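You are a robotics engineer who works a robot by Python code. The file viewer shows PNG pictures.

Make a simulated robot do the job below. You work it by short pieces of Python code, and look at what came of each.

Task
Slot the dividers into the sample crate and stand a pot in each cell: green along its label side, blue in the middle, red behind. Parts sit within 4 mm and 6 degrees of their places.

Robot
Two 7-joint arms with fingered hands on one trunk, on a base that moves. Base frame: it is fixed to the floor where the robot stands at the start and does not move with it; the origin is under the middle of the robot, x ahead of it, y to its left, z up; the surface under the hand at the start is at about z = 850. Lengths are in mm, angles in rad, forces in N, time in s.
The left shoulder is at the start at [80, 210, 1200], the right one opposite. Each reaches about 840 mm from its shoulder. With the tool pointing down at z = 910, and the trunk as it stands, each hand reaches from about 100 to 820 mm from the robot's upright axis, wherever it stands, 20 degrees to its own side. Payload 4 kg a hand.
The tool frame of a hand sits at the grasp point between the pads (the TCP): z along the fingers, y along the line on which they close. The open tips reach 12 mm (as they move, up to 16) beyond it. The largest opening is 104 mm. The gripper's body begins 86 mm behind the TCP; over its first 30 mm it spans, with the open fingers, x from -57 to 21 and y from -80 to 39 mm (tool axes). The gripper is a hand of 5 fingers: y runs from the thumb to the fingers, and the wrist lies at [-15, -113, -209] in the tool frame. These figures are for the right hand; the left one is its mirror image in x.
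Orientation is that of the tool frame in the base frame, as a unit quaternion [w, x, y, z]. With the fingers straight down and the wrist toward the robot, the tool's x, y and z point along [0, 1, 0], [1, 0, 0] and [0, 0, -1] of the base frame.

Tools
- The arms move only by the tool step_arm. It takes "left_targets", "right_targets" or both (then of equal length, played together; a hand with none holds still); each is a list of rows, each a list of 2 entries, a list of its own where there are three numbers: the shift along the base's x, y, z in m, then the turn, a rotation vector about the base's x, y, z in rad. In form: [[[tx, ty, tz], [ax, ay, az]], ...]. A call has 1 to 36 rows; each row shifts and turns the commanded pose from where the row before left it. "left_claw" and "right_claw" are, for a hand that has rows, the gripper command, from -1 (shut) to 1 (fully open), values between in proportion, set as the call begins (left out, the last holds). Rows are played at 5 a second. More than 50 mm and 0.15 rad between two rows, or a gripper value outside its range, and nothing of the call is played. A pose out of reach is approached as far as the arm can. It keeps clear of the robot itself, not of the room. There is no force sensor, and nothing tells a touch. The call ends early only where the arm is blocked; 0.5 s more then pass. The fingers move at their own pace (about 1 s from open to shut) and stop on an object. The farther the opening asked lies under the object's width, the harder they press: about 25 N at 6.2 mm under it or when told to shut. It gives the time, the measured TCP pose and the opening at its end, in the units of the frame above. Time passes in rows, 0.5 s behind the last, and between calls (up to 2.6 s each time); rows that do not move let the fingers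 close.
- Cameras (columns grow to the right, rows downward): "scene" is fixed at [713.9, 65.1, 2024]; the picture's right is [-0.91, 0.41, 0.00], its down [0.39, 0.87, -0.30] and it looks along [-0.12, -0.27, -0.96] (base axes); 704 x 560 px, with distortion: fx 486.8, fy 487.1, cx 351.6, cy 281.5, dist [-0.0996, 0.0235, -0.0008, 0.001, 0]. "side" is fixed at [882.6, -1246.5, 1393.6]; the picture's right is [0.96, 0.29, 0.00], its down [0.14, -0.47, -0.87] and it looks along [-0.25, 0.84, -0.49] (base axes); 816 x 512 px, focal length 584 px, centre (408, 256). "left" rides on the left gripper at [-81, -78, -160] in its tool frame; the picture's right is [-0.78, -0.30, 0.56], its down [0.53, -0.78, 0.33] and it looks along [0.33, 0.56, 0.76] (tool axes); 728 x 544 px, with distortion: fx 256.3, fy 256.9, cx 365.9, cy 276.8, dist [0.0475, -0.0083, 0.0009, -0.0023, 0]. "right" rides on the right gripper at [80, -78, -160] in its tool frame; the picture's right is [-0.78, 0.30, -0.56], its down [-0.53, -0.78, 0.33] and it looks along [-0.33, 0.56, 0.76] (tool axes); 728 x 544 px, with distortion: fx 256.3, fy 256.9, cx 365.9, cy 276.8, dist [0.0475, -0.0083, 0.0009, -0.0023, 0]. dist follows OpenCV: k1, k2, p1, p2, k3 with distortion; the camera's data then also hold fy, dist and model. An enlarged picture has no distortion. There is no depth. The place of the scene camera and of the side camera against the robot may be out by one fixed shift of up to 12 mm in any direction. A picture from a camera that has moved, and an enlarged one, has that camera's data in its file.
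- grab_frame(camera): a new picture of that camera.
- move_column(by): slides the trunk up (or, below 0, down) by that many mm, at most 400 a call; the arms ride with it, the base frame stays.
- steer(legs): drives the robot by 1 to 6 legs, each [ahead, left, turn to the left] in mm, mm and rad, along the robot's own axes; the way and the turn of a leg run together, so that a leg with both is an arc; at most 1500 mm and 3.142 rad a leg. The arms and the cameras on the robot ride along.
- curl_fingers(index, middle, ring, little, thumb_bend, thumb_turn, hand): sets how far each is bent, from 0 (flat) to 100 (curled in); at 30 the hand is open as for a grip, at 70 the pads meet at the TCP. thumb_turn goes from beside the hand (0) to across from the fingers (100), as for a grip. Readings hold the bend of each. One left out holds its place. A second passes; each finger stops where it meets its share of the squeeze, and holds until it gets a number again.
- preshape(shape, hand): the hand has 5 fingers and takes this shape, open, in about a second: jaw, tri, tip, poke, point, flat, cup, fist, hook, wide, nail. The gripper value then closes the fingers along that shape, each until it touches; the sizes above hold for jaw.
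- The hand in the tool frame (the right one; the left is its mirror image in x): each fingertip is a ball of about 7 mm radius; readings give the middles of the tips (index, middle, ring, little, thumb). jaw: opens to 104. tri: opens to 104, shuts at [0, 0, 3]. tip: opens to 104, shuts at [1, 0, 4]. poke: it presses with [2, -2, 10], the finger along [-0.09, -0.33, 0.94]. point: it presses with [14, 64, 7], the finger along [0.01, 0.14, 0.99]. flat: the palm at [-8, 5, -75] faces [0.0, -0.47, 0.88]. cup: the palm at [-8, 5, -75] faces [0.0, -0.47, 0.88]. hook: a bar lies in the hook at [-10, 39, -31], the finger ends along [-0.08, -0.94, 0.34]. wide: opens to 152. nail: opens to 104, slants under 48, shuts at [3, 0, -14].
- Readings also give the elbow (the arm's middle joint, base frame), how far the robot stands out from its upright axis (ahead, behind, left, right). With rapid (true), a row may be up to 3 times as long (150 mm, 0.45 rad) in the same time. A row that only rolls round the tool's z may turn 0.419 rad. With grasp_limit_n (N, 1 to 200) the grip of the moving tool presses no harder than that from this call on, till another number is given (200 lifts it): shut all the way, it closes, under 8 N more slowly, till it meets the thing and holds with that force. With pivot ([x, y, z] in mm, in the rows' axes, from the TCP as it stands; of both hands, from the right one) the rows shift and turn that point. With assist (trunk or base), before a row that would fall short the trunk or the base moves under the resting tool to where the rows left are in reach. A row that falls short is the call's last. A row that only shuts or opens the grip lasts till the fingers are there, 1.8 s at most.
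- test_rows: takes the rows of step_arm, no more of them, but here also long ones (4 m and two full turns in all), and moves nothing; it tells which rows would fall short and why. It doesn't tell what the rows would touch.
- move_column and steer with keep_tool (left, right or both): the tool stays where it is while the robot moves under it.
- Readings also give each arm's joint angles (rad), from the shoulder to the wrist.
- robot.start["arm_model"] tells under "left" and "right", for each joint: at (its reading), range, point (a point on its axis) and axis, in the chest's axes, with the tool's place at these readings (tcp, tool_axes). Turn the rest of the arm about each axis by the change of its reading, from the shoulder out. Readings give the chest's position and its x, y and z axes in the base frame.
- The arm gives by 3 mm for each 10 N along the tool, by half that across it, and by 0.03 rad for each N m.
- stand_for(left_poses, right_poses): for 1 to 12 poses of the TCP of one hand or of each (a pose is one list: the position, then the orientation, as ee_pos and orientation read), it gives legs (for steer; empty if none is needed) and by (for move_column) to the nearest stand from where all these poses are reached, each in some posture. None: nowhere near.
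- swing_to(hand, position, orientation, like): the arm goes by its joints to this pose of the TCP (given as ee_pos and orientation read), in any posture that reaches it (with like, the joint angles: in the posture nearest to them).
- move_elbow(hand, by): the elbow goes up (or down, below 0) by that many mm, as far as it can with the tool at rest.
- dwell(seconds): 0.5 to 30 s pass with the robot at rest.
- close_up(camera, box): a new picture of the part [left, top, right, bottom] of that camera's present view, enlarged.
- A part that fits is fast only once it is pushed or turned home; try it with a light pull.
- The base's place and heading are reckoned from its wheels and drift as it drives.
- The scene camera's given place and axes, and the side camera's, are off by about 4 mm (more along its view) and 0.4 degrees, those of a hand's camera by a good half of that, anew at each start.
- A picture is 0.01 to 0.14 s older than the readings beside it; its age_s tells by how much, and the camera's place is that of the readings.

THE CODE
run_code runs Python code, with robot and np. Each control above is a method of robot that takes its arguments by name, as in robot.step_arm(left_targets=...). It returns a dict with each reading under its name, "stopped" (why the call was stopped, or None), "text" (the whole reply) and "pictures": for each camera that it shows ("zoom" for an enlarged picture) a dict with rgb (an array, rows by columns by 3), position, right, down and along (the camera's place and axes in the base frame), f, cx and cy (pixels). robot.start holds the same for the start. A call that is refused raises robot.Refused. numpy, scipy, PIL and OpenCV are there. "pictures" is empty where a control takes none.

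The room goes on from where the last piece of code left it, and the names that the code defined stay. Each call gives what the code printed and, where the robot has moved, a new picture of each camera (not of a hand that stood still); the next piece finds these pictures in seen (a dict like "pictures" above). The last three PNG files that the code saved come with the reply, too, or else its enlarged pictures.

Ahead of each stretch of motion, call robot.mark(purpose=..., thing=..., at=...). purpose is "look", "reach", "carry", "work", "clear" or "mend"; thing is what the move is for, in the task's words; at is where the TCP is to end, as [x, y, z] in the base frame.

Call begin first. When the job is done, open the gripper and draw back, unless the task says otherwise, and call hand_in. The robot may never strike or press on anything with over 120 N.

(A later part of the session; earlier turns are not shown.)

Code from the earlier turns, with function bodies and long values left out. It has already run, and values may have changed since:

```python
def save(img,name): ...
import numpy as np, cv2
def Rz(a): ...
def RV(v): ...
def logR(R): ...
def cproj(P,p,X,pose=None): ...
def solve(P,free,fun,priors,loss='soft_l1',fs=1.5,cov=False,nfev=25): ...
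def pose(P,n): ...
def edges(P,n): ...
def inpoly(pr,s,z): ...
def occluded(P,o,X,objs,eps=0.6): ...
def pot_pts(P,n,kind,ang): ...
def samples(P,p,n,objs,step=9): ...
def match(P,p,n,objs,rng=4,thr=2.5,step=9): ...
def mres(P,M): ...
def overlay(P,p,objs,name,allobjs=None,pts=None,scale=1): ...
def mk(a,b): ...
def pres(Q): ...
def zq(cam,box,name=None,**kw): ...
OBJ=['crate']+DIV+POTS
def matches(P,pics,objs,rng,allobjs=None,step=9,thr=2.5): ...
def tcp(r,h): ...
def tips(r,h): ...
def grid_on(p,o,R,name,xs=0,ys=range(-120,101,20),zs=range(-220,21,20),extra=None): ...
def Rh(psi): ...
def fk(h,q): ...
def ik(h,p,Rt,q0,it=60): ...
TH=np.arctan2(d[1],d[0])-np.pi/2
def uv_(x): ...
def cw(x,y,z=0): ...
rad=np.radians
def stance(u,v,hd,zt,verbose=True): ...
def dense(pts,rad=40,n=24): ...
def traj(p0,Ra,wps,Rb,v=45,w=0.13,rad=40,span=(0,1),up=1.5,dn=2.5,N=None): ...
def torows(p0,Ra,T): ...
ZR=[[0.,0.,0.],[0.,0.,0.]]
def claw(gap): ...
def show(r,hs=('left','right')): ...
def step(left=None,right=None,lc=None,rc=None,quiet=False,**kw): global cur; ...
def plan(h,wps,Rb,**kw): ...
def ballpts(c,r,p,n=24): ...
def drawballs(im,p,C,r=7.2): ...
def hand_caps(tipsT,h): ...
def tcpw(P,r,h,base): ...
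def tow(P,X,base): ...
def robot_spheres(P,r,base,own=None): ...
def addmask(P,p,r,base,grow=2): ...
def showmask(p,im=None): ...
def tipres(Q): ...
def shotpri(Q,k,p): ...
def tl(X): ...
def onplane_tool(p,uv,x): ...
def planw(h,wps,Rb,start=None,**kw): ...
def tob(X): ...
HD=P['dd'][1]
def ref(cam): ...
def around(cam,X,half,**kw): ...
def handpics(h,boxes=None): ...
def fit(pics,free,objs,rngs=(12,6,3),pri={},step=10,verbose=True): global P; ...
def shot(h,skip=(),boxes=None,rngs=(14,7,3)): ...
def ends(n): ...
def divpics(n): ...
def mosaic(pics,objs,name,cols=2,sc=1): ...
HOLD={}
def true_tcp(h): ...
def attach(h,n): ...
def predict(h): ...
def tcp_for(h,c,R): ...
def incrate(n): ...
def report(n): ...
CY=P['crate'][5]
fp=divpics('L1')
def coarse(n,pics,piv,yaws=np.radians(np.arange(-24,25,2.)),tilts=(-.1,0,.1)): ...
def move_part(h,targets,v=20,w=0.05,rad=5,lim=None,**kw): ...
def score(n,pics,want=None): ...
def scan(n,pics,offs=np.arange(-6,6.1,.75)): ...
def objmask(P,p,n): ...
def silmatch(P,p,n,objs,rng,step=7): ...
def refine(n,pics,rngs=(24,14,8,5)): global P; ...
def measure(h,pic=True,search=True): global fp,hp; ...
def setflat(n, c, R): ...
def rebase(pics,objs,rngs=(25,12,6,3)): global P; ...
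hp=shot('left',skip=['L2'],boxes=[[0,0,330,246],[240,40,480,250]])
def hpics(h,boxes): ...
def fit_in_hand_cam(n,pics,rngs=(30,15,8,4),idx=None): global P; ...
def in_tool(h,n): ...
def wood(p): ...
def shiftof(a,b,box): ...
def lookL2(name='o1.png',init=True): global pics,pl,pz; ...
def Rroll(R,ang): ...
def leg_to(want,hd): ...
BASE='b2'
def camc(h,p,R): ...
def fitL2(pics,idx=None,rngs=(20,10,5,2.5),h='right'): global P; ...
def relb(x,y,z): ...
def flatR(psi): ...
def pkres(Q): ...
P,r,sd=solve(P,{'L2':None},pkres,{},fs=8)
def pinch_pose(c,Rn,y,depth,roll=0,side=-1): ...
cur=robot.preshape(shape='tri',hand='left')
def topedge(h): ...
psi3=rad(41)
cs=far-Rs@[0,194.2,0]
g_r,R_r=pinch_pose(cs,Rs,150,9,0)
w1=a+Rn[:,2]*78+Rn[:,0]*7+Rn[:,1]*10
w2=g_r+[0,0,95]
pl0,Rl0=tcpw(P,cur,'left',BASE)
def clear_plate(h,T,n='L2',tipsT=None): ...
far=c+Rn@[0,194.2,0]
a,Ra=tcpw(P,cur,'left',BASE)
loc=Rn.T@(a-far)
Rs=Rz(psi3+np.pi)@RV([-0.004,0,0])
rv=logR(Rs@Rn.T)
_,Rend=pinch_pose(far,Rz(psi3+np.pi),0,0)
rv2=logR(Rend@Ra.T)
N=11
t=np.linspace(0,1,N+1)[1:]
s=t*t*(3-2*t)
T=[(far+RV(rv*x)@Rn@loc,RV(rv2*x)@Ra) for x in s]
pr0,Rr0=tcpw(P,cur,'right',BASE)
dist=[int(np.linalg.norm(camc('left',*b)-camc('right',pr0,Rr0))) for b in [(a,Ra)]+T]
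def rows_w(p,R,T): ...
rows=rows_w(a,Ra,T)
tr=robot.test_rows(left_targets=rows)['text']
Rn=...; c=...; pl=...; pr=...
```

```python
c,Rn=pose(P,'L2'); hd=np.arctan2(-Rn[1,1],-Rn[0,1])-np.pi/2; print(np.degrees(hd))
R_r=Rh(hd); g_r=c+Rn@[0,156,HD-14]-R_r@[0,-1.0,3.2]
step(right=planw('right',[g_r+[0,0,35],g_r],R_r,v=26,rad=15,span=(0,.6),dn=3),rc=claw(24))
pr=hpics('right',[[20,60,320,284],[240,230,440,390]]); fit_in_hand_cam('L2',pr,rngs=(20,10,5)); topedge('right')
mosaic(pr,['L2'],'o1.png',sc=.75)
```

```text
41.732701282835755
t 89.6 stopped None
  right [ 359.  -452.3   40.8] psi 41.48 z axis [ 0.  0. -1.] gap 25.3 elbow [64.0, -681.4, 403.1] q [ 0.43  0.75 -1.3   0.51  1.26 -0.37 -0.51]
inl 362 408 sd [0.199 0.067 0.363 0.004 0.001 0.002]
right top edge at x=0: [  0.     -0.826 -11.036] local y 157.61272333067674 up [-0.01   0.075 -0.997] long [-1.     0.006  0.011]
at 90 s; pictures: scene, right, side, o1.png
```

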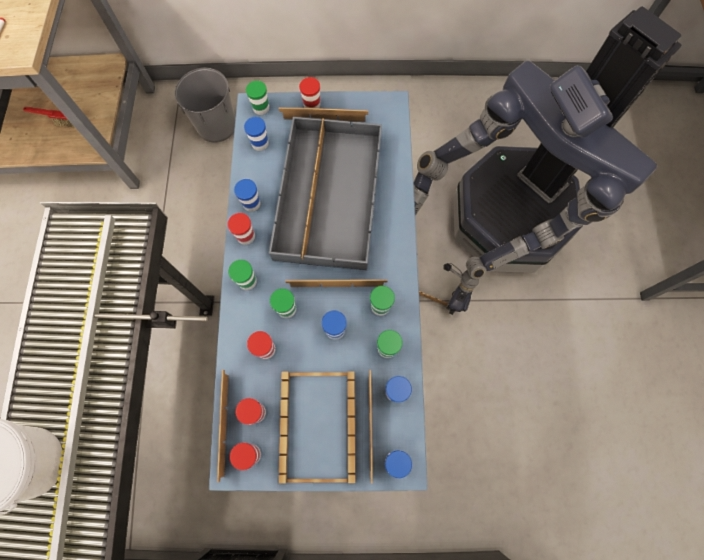

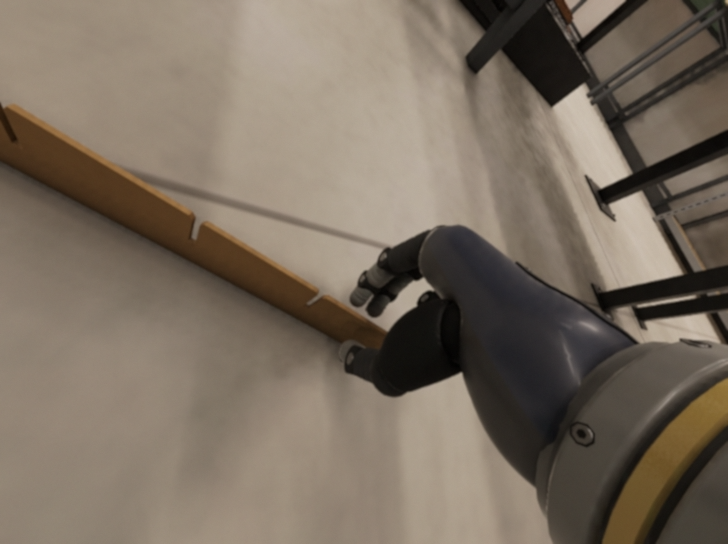

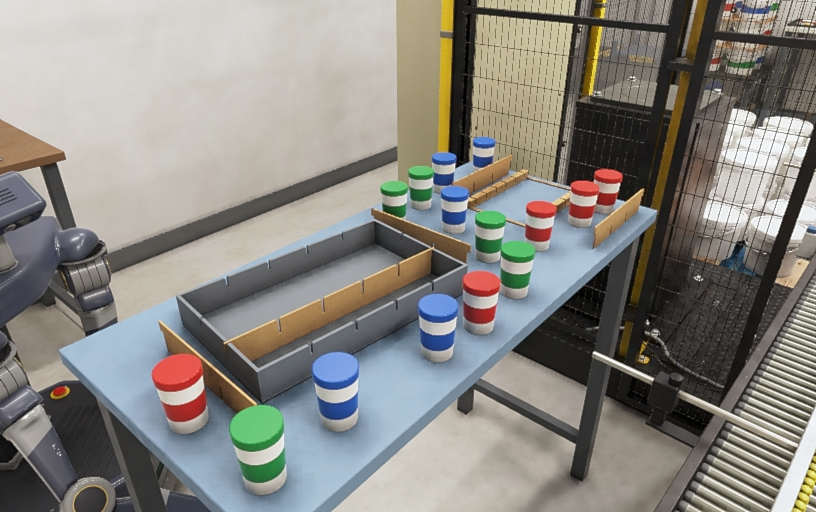

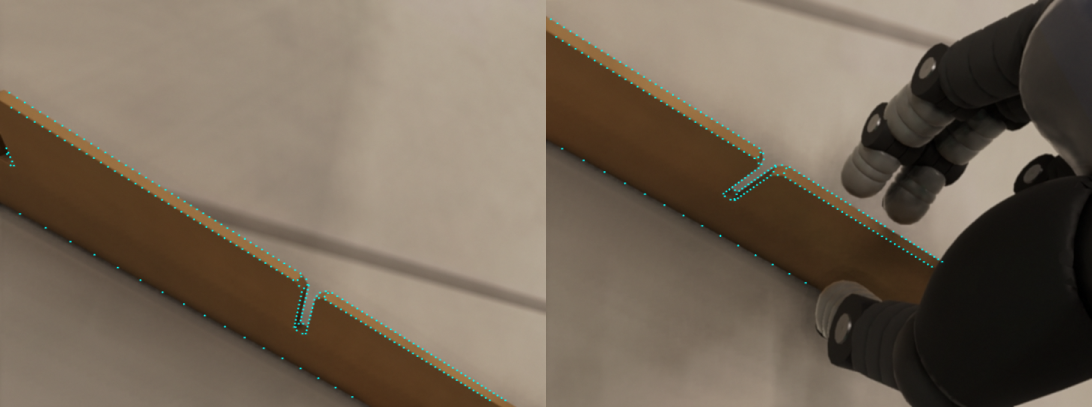

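```python
step(right=[ZR,ZR],rc=-1,grasp_limit_n=7); print(cur['right_fingertips'])
pr=hpics('right',[[20,60,320,284],[240,230,440,390]]); fit_in_hand_cam('L2',pr,rngs=(20,10,5)); topedge('right'); attach('right','L2')
def both_rows(c0,R0_,wps,R1,**kw):
    T=traj(c0,R0_,wps,R1,**kw); out={}; TT={}
    for h in('left','right'):
        a,Ra=tcpw(P,cur,h,BASE); t=R0_.T@(a-c0); Rr=R0_.T@Ra
        TT[h]=[(p+R@t,R@Rr) for p,R in T]; out[h]=rows_w(a,Ra,TT[h])
    return out,TT,T
c,Rn=pose(P,'L2'); bh=cur['robot x, y, heading'][2]+P[BASE][5]
ct=tow(P,relb(435,-65,292),BASE); Rt=Rz(bh+rad(-6.4)+np.pi)
rows,TT,T=both_rows(c,Rn,[c+[-8,0,70],ct],Rt,v=24,w=0.05,rad=45,span=(.12,1),up=3,dn=3)
tr=robot.test_rows(left_targets=rows['left'],right_targets=rows['right'])['text']; print(len(T),tr[:300])
umax=max([uv_(ct+Rt@[0,y,0])[0] for y in(-202,202)]+[uv_(s[:3]@TT[h][-1][1].T+TT[h][-1][0])[0]+s[3] for h in TT for s in hand_caps(cur[h+'_fingertips'],h)]); print('umax',umax)
if tr.startswith('every') and umax<455:
    step(left=rows['left'],right=rows['right'])
    def look2(name='o1.png'):
        global pl,pr
        predict('right'); pr=hpics('right',[[20,60,320,284],[240,230,440,390]]); fit_in_hand_cam('L2',pr,rngs=(30,15,8,4)); topedge('right'); attach('right','L2'); m=[overlay(P,p,['L2'],None) for p in pr]
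        pl=hpics('left',[[290,230,510,410],[440,110,728,330]]); fit_in_hand_cam('L2',pl,rngs=(30,15,8,4)); topedge('left'); attach('left','L2'); m+=[overlay(P,p,['L2'],None) for p in pl]
        save(cv2.resize(np.vstack([np.hstack(m[:2]),np.hstack(m[2:])]),None,fx=.6,fy=.6,interpolation=cv2.INTER_AREA),name)
    look2()
```

```text
t 91.7 stopped None
  right [ 359.  -452.3   41.1] psi 41.48 z axis [ 0.  0. -1.] gap 0.2 elbow [64.1, -679.9, 403.9] q [ 0.43  0.75 -1.3   0.52  1.26 -0.37 -0.51]
[[7.9, 4.3, 4.6], [-8.3, 4.2, 3.4], [-24.2, -7.6, -62.0], [-35.4, -8.3, -66.7], [0.0, -10.2, 2.4]]
inl 313 361 sd [0.209 0.069 0.373 0.004 0.001 0.002]
right top edge at x=0: [  0.     -2.265 -11.526] local y 157.63832066028658 up [-0.008  0.083 -0.997] long [-1.     0.001  0.008]
in hand [158.007  -6.498  36.508] top [157.634  -2.4   -12.733] up [-0.008  0.083 -0.997]
17 every row is in reach
left fingertips at the last pose, as now bent (base frame): [[133.0, -245.0, 326.0], [129.0, -228.0, 326.0], [111.0, -214.0, 395.0], [106.0, -203.0, 399.0], [118.0, -239.0, 326.0]]
right fingertips at the last pose, as now bent (base frame): [[199.0, -537.0, 325.0], [203.0, -55
umax 447.1372686420644
t 95.5 stopped None
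  left [ 126.  -237.5  328.9] psi 12.45 z axis [ 0.086  0.011 -0.996] gap 0.1 elbow [-232.0, -274.8, 333.7] q [-0.8   0.21  0.49  2.04 -0.2  -1.49  0.11]
  right [ 196.6 -544.6  328.9] psi 12.60 z axis [ 0.085  0.014 -0.996] gap 0.2 elbow [-89.7, -782.3, 369.2] q [ 1.49  0.52 -1.68  2.22  0.18 -1.46  0.54]
inl 319 359 sd [0.188 0.073 0.314 0.003 0.001 0.002]
right top edge at x=0: [  0.     -1.507 -13.791] local y 156.48681840691677 up [-0.002  0.082 -0.997] long [-1.    -0.001  0.002]
in hand [156.584  -5.422  35.157] top [156.486  -1.377 -14.089] up [-0.002  0.082 -0.997]
inl 399 423 sd [0.052 0.05  0.081 0.001 0.001 0.001]
left top edge at x=0: [  0.     -1.512 -12.522] local y -160.918455450521 up [-0.008  0.085 -0.996] long [-1.     0.002  0.008]
in hand [-160.513   -5.317   38.05 ] top [-160.912   -1.136  -11.183] up [-0.008  0.085 -0.996]
at 96 s; pictures: scene, right, left, side, o1.png
```

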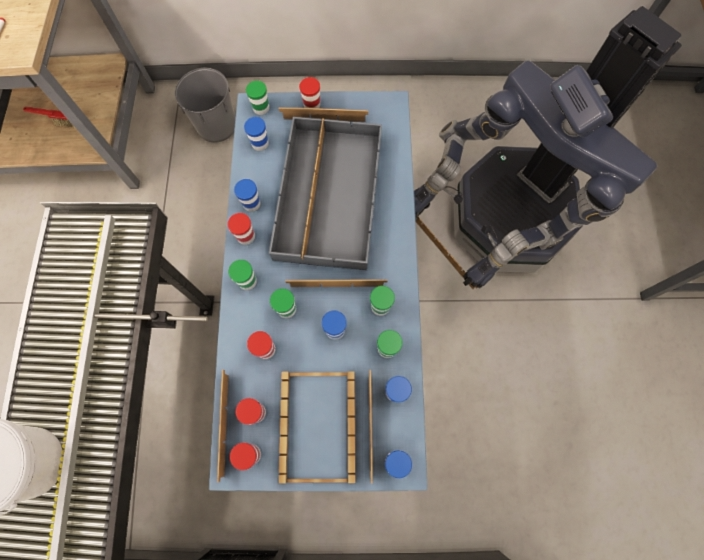

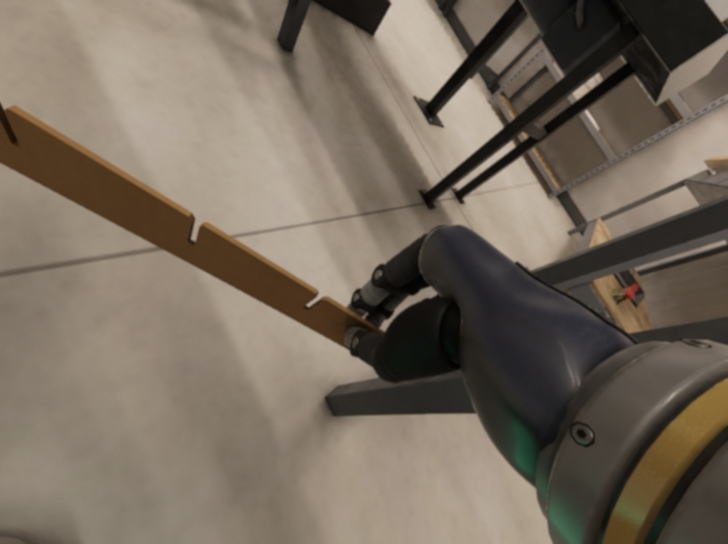

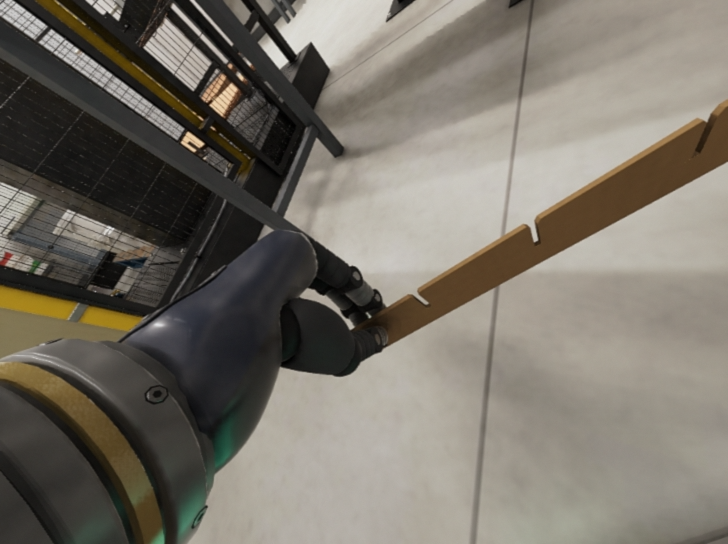

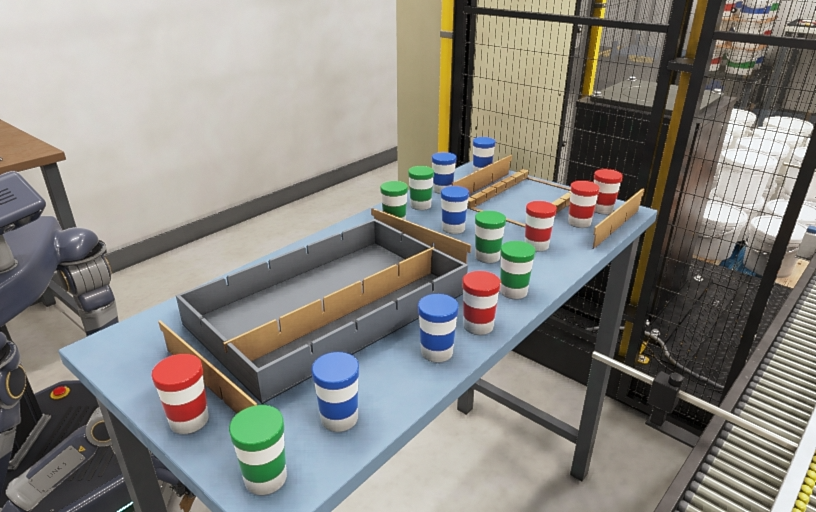

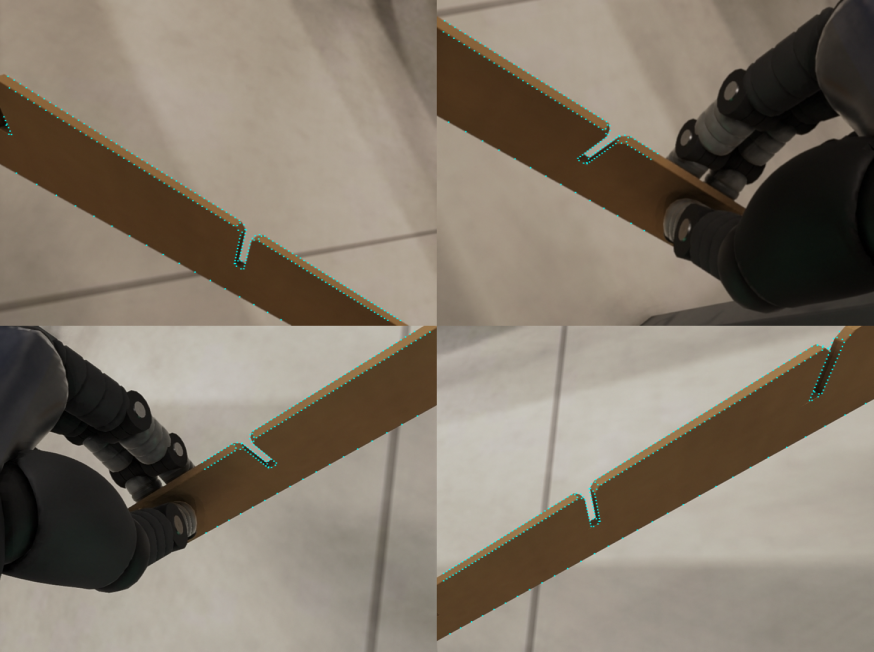

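```python
robot.mark(purpose='carry',thing='long divider',at=tob(cw(-39,-157,45)))
cur=robot.move_column(by=400); show(cur)
p=robot.grab_frame(camera='scene')['pictures']['scene']
ps_=zq('scene',[380,120,520,232]); addmask(P,ps_,cur,BASE); predict('right'); print([uv_(e) for e in ends('L2')])
save(showmask(ps_,overlay(P,ps_,['L2','crate'],None)),'o1.png')
```

```text
t 100.9 stopped None
  left [ 126.7 -238.6  729.1] psi 12.38 z axis [ 0.086  0.011 -0.996] gap 0.1 elbow [-232.2, -277.1, 731.4] q [-0.85  0.21  0.55  2.04 -0.21 -1.48  0.1 ]
  right [ 197.8 -545.7  728.2] psi 12.70 z axis [ 0.084  0.012 -0.996] gap 0.2 elbow [-88.1, -787.0, 770.5] q [ 1.5   0.52 -1.69  2.22  0.19 -1.45  0.55]
[array([ 188.089, -145.703]), array([ 428.33 , -470.877])]
at 101 s; pictures: scene, right, left, side, o1.png
```

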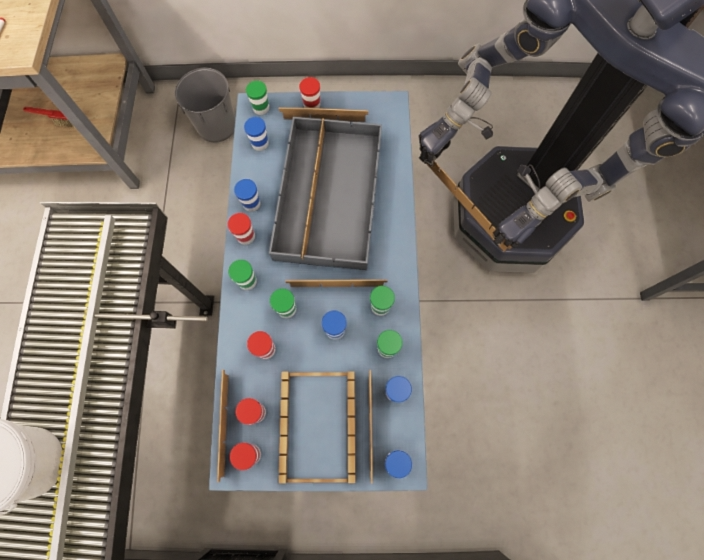

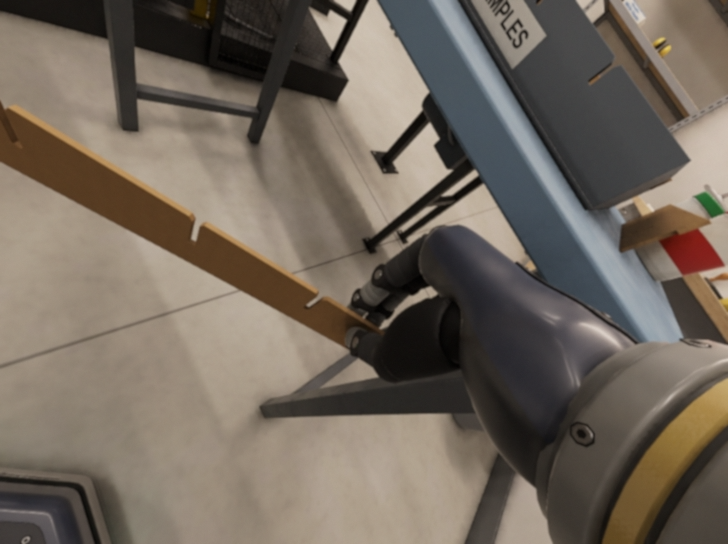

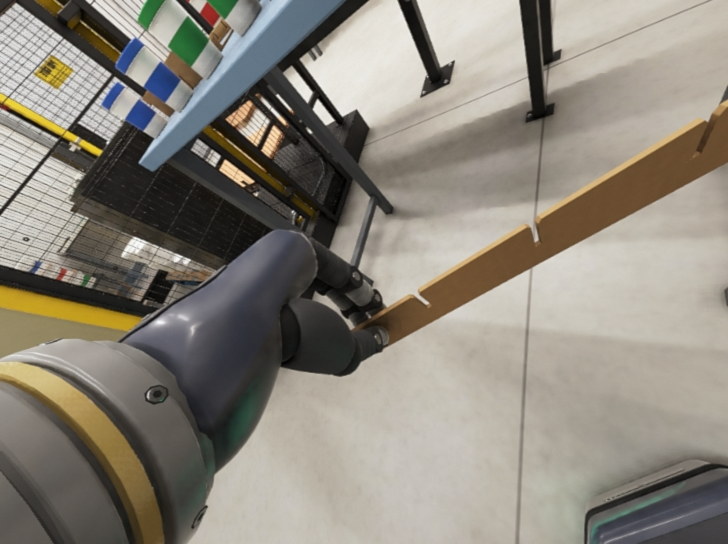

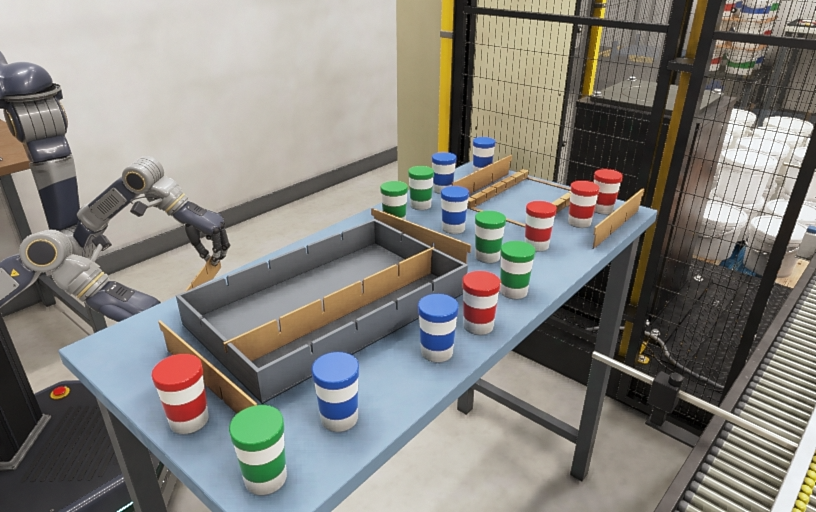

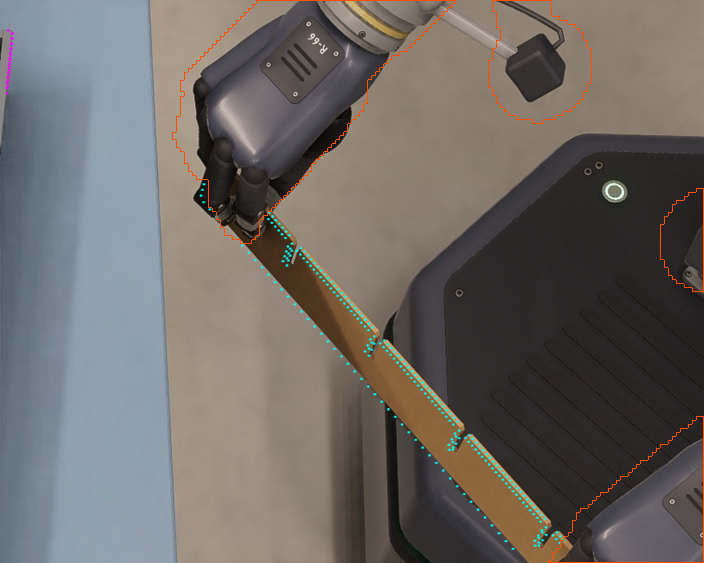

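```python
cur=robot.move_column(by=310); show(cur); print(cur['chest position'])
wantB=(Rz(TH)@np.array([268,-68,0]))[:2]
leg=leg_to(wantB,TH); print(wantB,leg)
if min(cur['left_ee_pos'][2],cur['right_ee_pos'][2])>1020:
    cur=robot.steer(legs=[leg]); show(cur); print(cur['robot x, y, heading'],cur['chest position'],cur['stands out'])
    P['b3']=P['b2'].copy(); BASE='b3'
```

```text
t 105.3 stopped None
  left [ 127.9 -239.3 1038.5] psi 12.38 z axis [ 0.086  0.011 -0.996] gap 0.1 elbow [-230.1, -274.0, 1044.2] q [-0.85  0.22  0.55  2.04 -0.21 -1.49  0.09]
  right [ 197.1 -545.1 1039.8] psi 12.53 z axis [ 0.085  0.014 -0.996] gap 0.3 elbow [-87.9, -789.5, 1079.8] q [ 1.48  0.52 -1.67  2.22  0.19 -1.46  0.55]
[-271.7, -467.6, 1337.1]
[ 217.36  -170.888] [492.60860436414623, 342.34231821156294, -0.7449319238547638]
t 109.2 stopped None
  left [ 662.6 -262.6 1038.9] psi -30.28 z axis [ 0.069 -0.048 -0.996] gap 0.1 elbow [372.4, -50.8, 1041.2] q [-0.85  0.22  0.55  2.04 -0.21 -1.49  0.09]
  right [ 503.8 -535.8 1038.2] psi -30.09 z axis [ 0.071 -0.047 -0.996] gap 0.2 elbow [128.0, -520.3, 1080.6] q [ 1.49  0.52 -1.67  2.22  0.19 -1.46  0.55]
[208.9, -157.5, -0.413] [211.7, -160.5, 1337.7] [502.0, 270.0, 301.0, 433.0]
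at 109 s; pictures: scene, right, left, side
```

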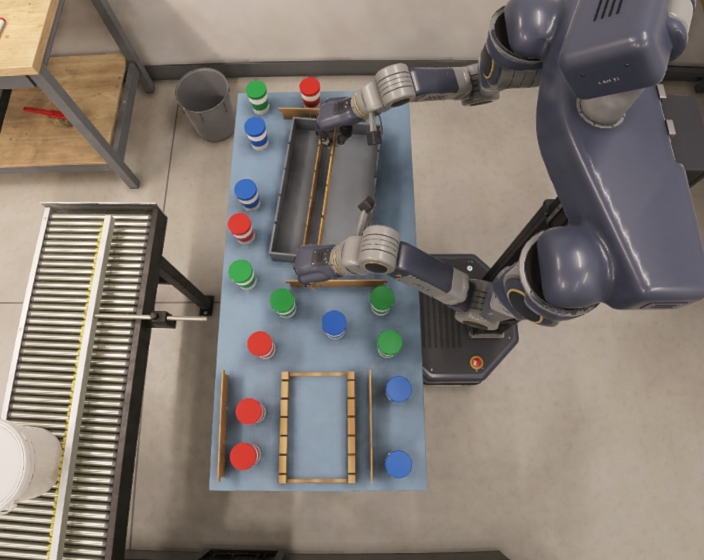

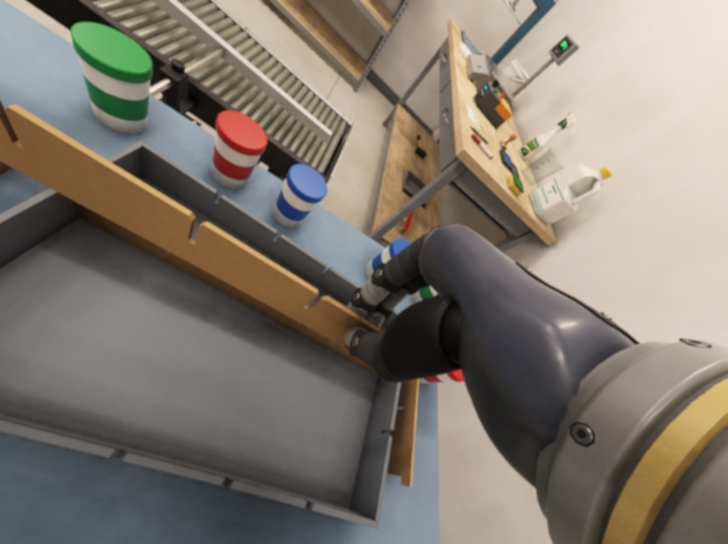

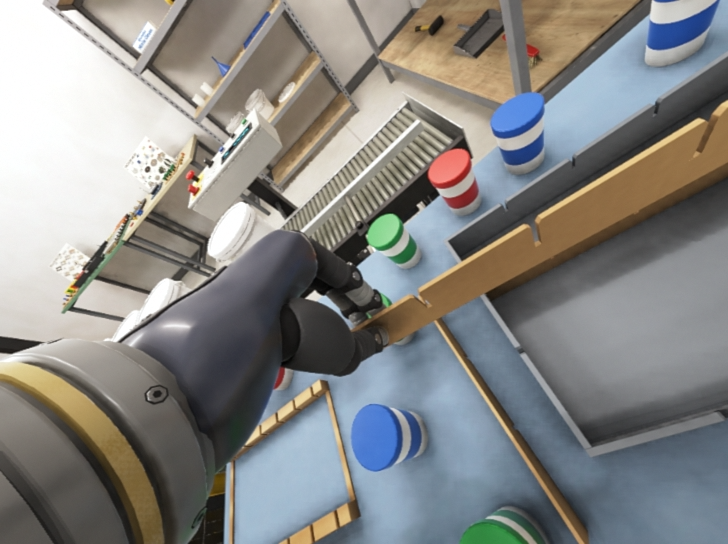

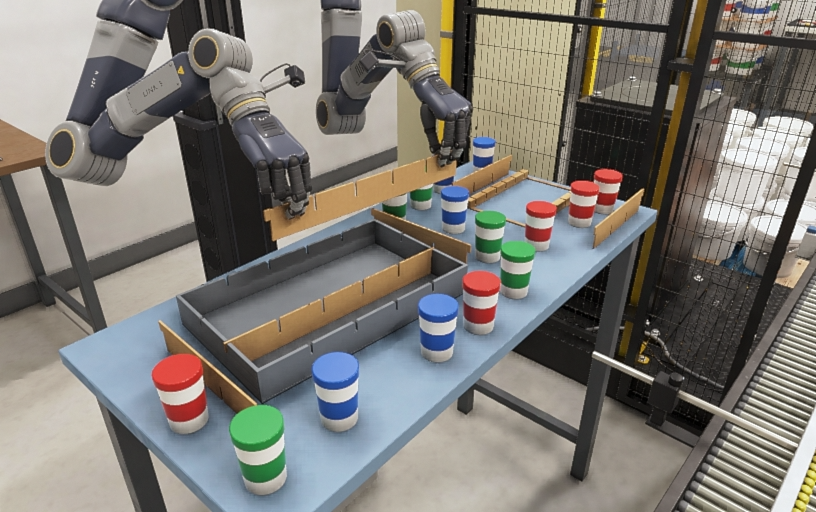

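```python
for h in HOLD: n,t,Rr=HOLD[h]; HOLD[h]=(n,t,Rr@Rz(np.pi))
hx,hy,Hc=P['cd'][:3]
rl_,rr_=ref('left'),ref('right')
pk=[(rl_,(589,451),(-hx,hy,Hc)),(rl_,(448,241),(hx,hy,Hc)),(rr_,(377,522),(-hx,-hy,Hc)),(rr_,(143,142),(hx,hy,Hc))]
P,r,sd=solve(P,{BASE:[0,1,5]},lambda Q:np.concatenate([cproj(Q,p,cw(*x))[0]-uv for p,uv,x in pk]),{},fs=3); print(P[BASE],r.round(1))
predict('right')
k1,pr=handpics('right',[[40,0,380,254],[100,320,440,544]]); k2,pl=handpics('left',[[0,100,340,354],[100,300,420,540]])
TAB=[n for n in OBJ if n!='L2']
rebase(pr+pl,TAB,rngs=(16,8,4)); predict('right')
mosaic(pr+pl,OBJ,'o1.png',sc=.7)
```

```text
[ 5.607 -3.184  0.     0.     0.    -0.012] [ 0.5 -1.  -5.7 -3.4  2.   1.7 -1.7 -5.4]
inliers {'crate/right': '162/337', 'other/right': '202/271', 'crate/left': '275/295', 'other/left': '434/481'}
b3 [ 5.372 -8.018  0.     0.     0.    -0.006]
at 109 s; pictures: o1.png
```

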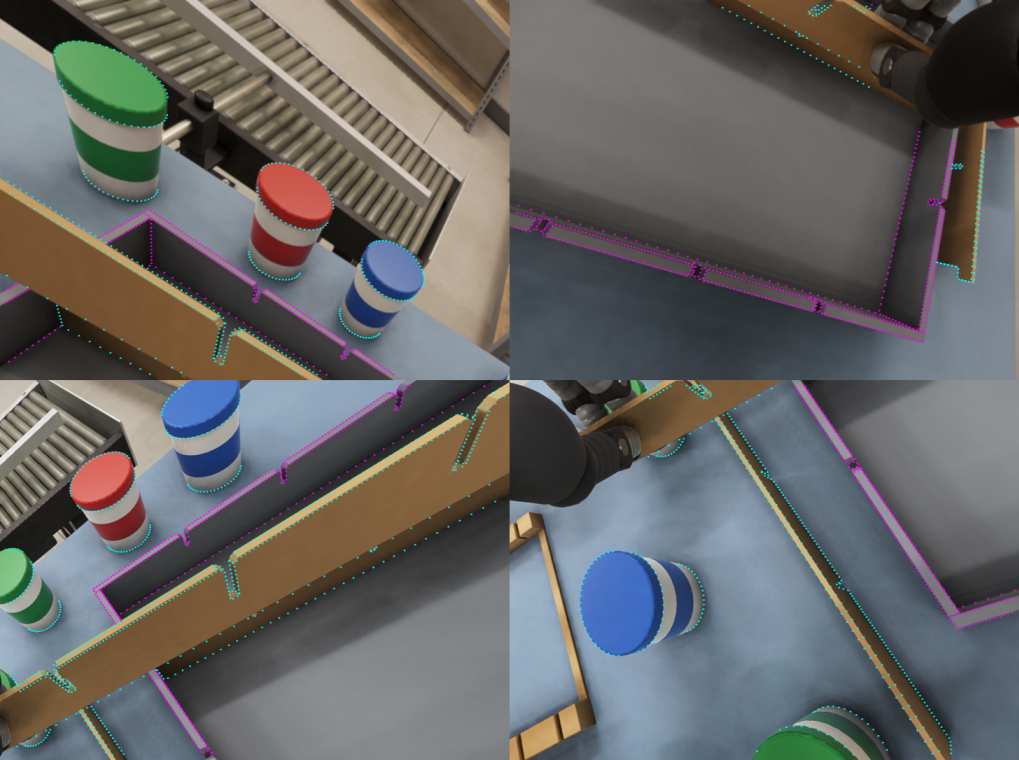

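```python
def measure2(pic=True):
    global hp,fp
    predict('right'); hp=shot('right',skip=['L2'],boxes=[[0,0,340,254],[0,200,340,454],[240,260,580,514]])+shot('left',skip=['L2'],boxes=[[0,0,340,254],[0,200,340,454],[200,260,540,514]])
    predict('right'); c,R=pose(P,'L2')
    fp=[around('scene',c+R@[0,y,25],52) for y in(-165,0,165)]+[around('side',c+R@[0,y,25],68) for y in(-150,150)]
    refine('L2',hp+fp); report('L2'); attach('right','L2'); attach('left','L2')
    if pic: mosaic([fp[3],fp[4],fp[0],fp[2]],['crate','L1','L2'],'o1.png',sc=.75)
def both_move(cs,Rw,**kw):
    c,Rn=pose(P,'L2'); T=traj(c,Rn,[cw(*x) for x in cs],Rw,**kw); rows={}
    for h in('left','right'):
        a,Ra=true_tcp(h); t=Rn.T@(a-c); Rr=Rn.T@Ra; rows[h]=rows_w(a,Ra,[(p+R@t,R@Rr) for p,R in T])
    tr=robot.test_rows(left_targets=rows['left'],right_targets=rows['right'])['text']
    assert tr.startswith('every'),tr
    return step(left=rows['left'],right=rows['right'])
measure2(False)
both_move([(-39,0,95),(-39,0,58.5)],Rz(CY),v=28,w=0.04,rad=25,span=(0,.8),dn=3)
measure2()
```

```text
inliers {'crate/right': '412/461', 'other/right': '325/357'}
shot sh22 true-read [ 0.342 -0.48  -0.302] [ 0.001 -0.    -0.001]
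inliers {'crate/left': '405/429', 'other/left': '604/644'}
shot sh23 true-read [ 0.229  0.227 -0.579] [-0.001  0.002 -0.001]
inliers {'L2/right': '426/473', 'L2/left': '438/489', 'L2/scene': '98/351', 'L2/side': '357/503'}
L2 in crate: centre [-13.651 113.226 149.294] | bottom corners [-14.417 -81.029 149.473] [-12.885 307.48  149.116] | ear tips under [-14.564 -84.891 182.888] [-13.002 311.404 182.525] | up [-0.004  0.001  1.   ]
in hand [156.742  -5.435  36.017] top [156.569  -1.443 -13.234] up [-0.003  0.081 -0.997]
in hand [-159.653   -4.574   38.564] top [-160.025   -0.664  -10.692] up [-0.008  0.079 -0.997]
t 111.8 stopped None
  left [ 580.3 -346.9  949. ] psi -30.34 z axis [ 0.069 -0.048 -0.996] gap 0.1 elbow [360.6, -12.6, 1036.7] q [-1.11  0.1   0.37  1.79 -0.45 -1.27  0.61]
  right [ 425.5 -620.   947.2] psi -30.03 z axis [ 0.07  -0.045 -0.997] gap 0.1 elbow [14.1, -591.2, 1220.6] q [ 1.83  1.14 -2.18  2.03  0.31 -0.72  0.88]
inliers {'crate/right': '378/421', 'other/right': '290/368'}
shot sh24 true-read [-0.133  1.119 -0.795] [-0.    -0.    -0.001]
inliers {'crate/left': '443/478', 'other/left': '351/440'}
shot sh25 true-read [-0.379  0.146  1.558] [-0.001 -0.001  0.   ]
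inliers {'L2/right': '412/467', 'L2/left': '460/488', 'L2/scene': '319/355', 'L2/side': '433/513'}
L2 in crate: centre [-40.712   0.314  58.753] | bottom corners [ -40.825 -193.941   58.325] [-40.599 194.569  59.18 ] | ear tips under [ -40.928 -197.908   91.729] [-40.697 198.389  92.601] | up [-0.003 -0.002  1.   ]
in hand [154.773  -5.39   35.12 ] top [154.46   -1.42  -14.131] up [-0.006  0.08  -0.997]
in hand [-158.027   -2.46    41.294] top [-158.484    1.585   -7.95 ] up [-0.009  0.082 -0.997]
at 112 s; pictures: scene, right, left, side, o1.png
```

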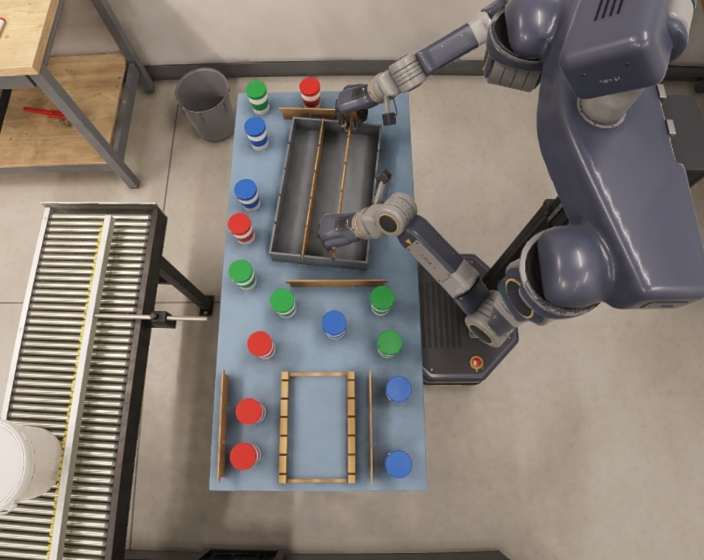

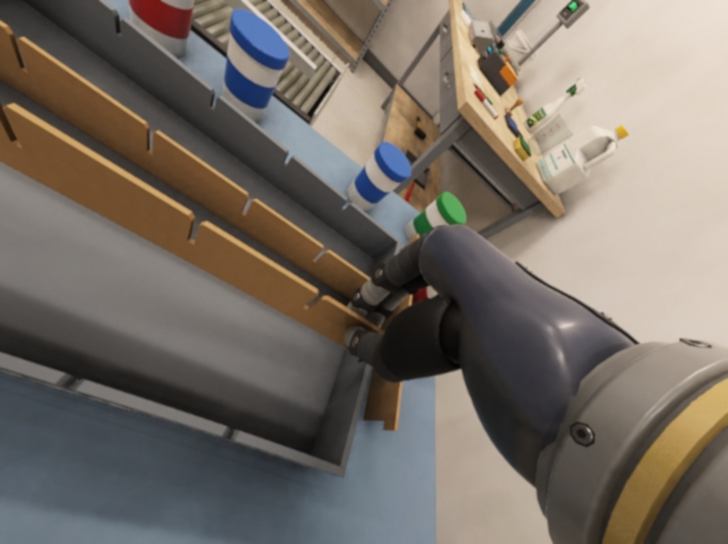

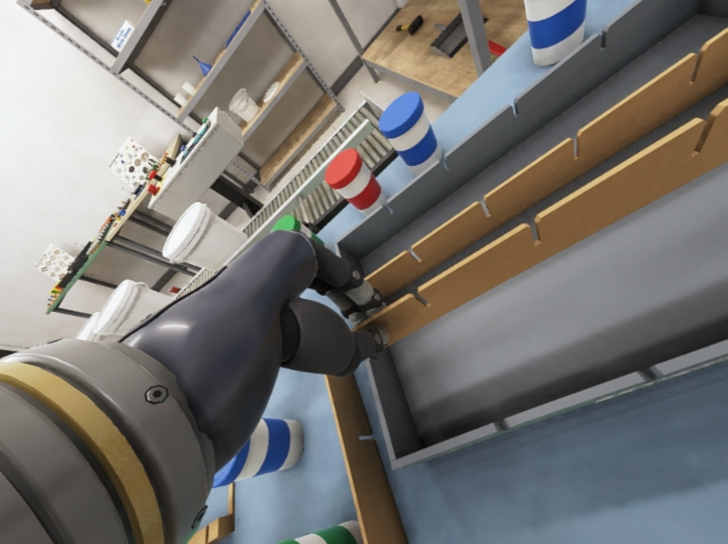

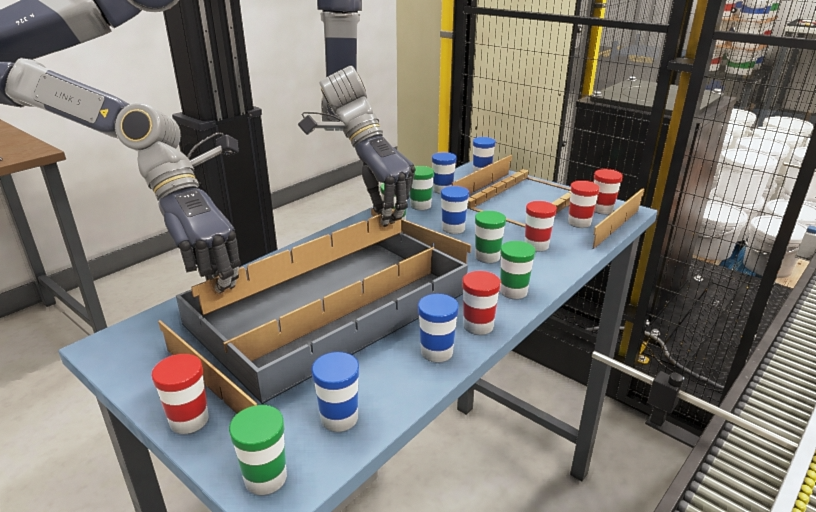

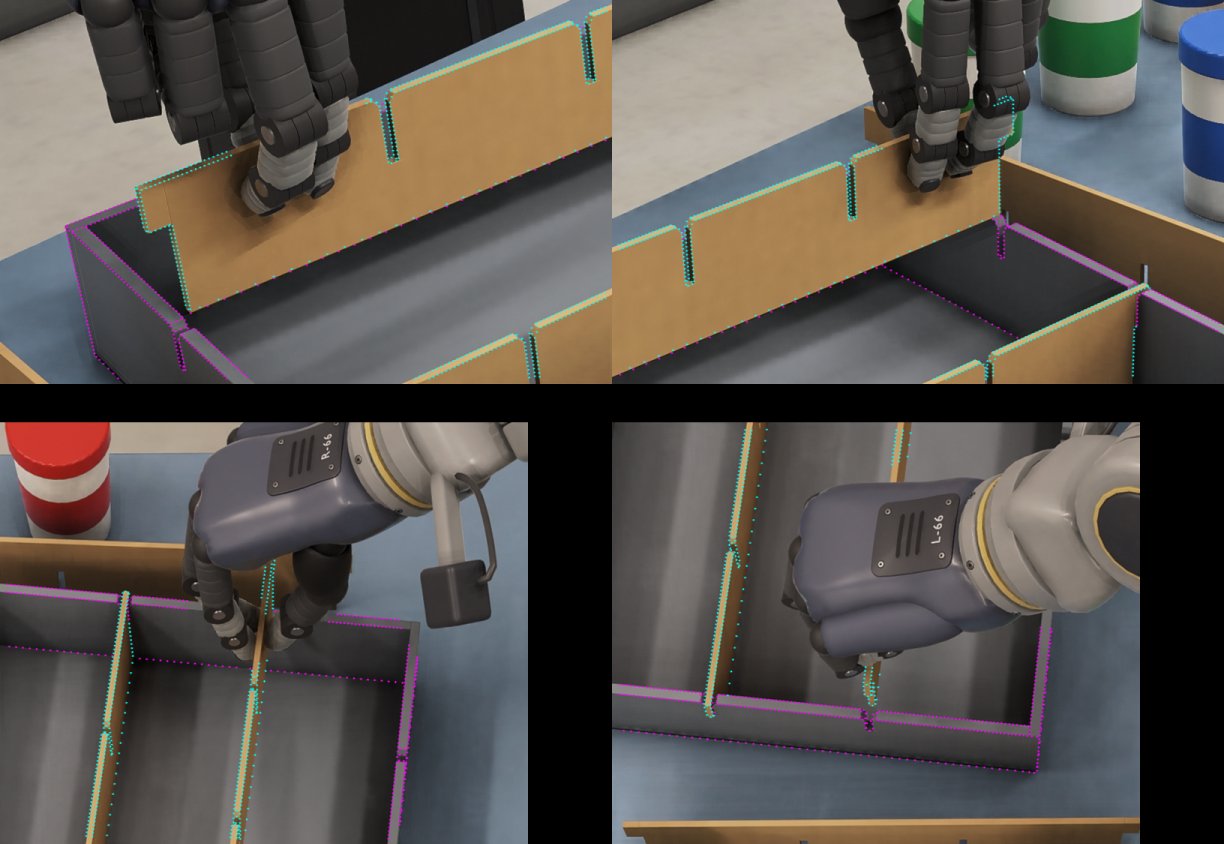

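```python
both_move([(-39,0,57),(-39,0,24)],Rz(CY),v=10,w=0.02,rad=2,span=(0,.15),up=2)
measure2()
```

```text
t 113.4 stopped None
  left [ 582.3 -348.2  914.1] psi -29.92 z axis [ 0.06  -0.044 -0.997] gap 0.1 elbow [360.7, -4.3, 1034.3] q [-1.1   0.07  0.36  1.7  -0.46 -1.18  0.68]
  right [ 426.6 -622.6  913.8] psi -30.03 z axis [ 0.07  -0.045 -0.997] gap 0.6 elbow [26.9, -598.1, 1219.1] q [ 1.77  1.13 -2.27  1.93  0.18 -0.64  1.03]
inliers {'crate/right': '310/369', 'other/right': '220/298'}
shot sh26 true-read [ 0.935 -0.476 -0.199] [ 0.    -0.    -0.001]
inliers {'crate/left': '356/406', 'other/left': '288/371'}
shot sh27 true-read [-1.221  0.366  0.978] [-0.    -0.001  0.001]
inliers {'L2/right': '441/474', 'L2/left': '460/484', 'L2/scene': '332/358', 'L2/side': '383/469'}
L2 in crate: centre [-38.87   -0.001  24.239] | bottom corners [ -38.395 -194.256   24.347] [-39.344 194.254  24.131] | ear tips under [ -38.253 -198.131   57.761] [-39.221 198.166  57.54 ] | up [0.004 0.001 1.   ]
in hand [156.981  -7.615  36.718] top [156.827  -3.322 -12.507] up [-0.003  0.087 -0.996]
in hand [-157.968   -2.961   40.373] top [-158.318    0.93    -8.884] up [-0.007  0.079 -0.997]
at 113 s; pictures: scene, right, left, side, o1.png
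```

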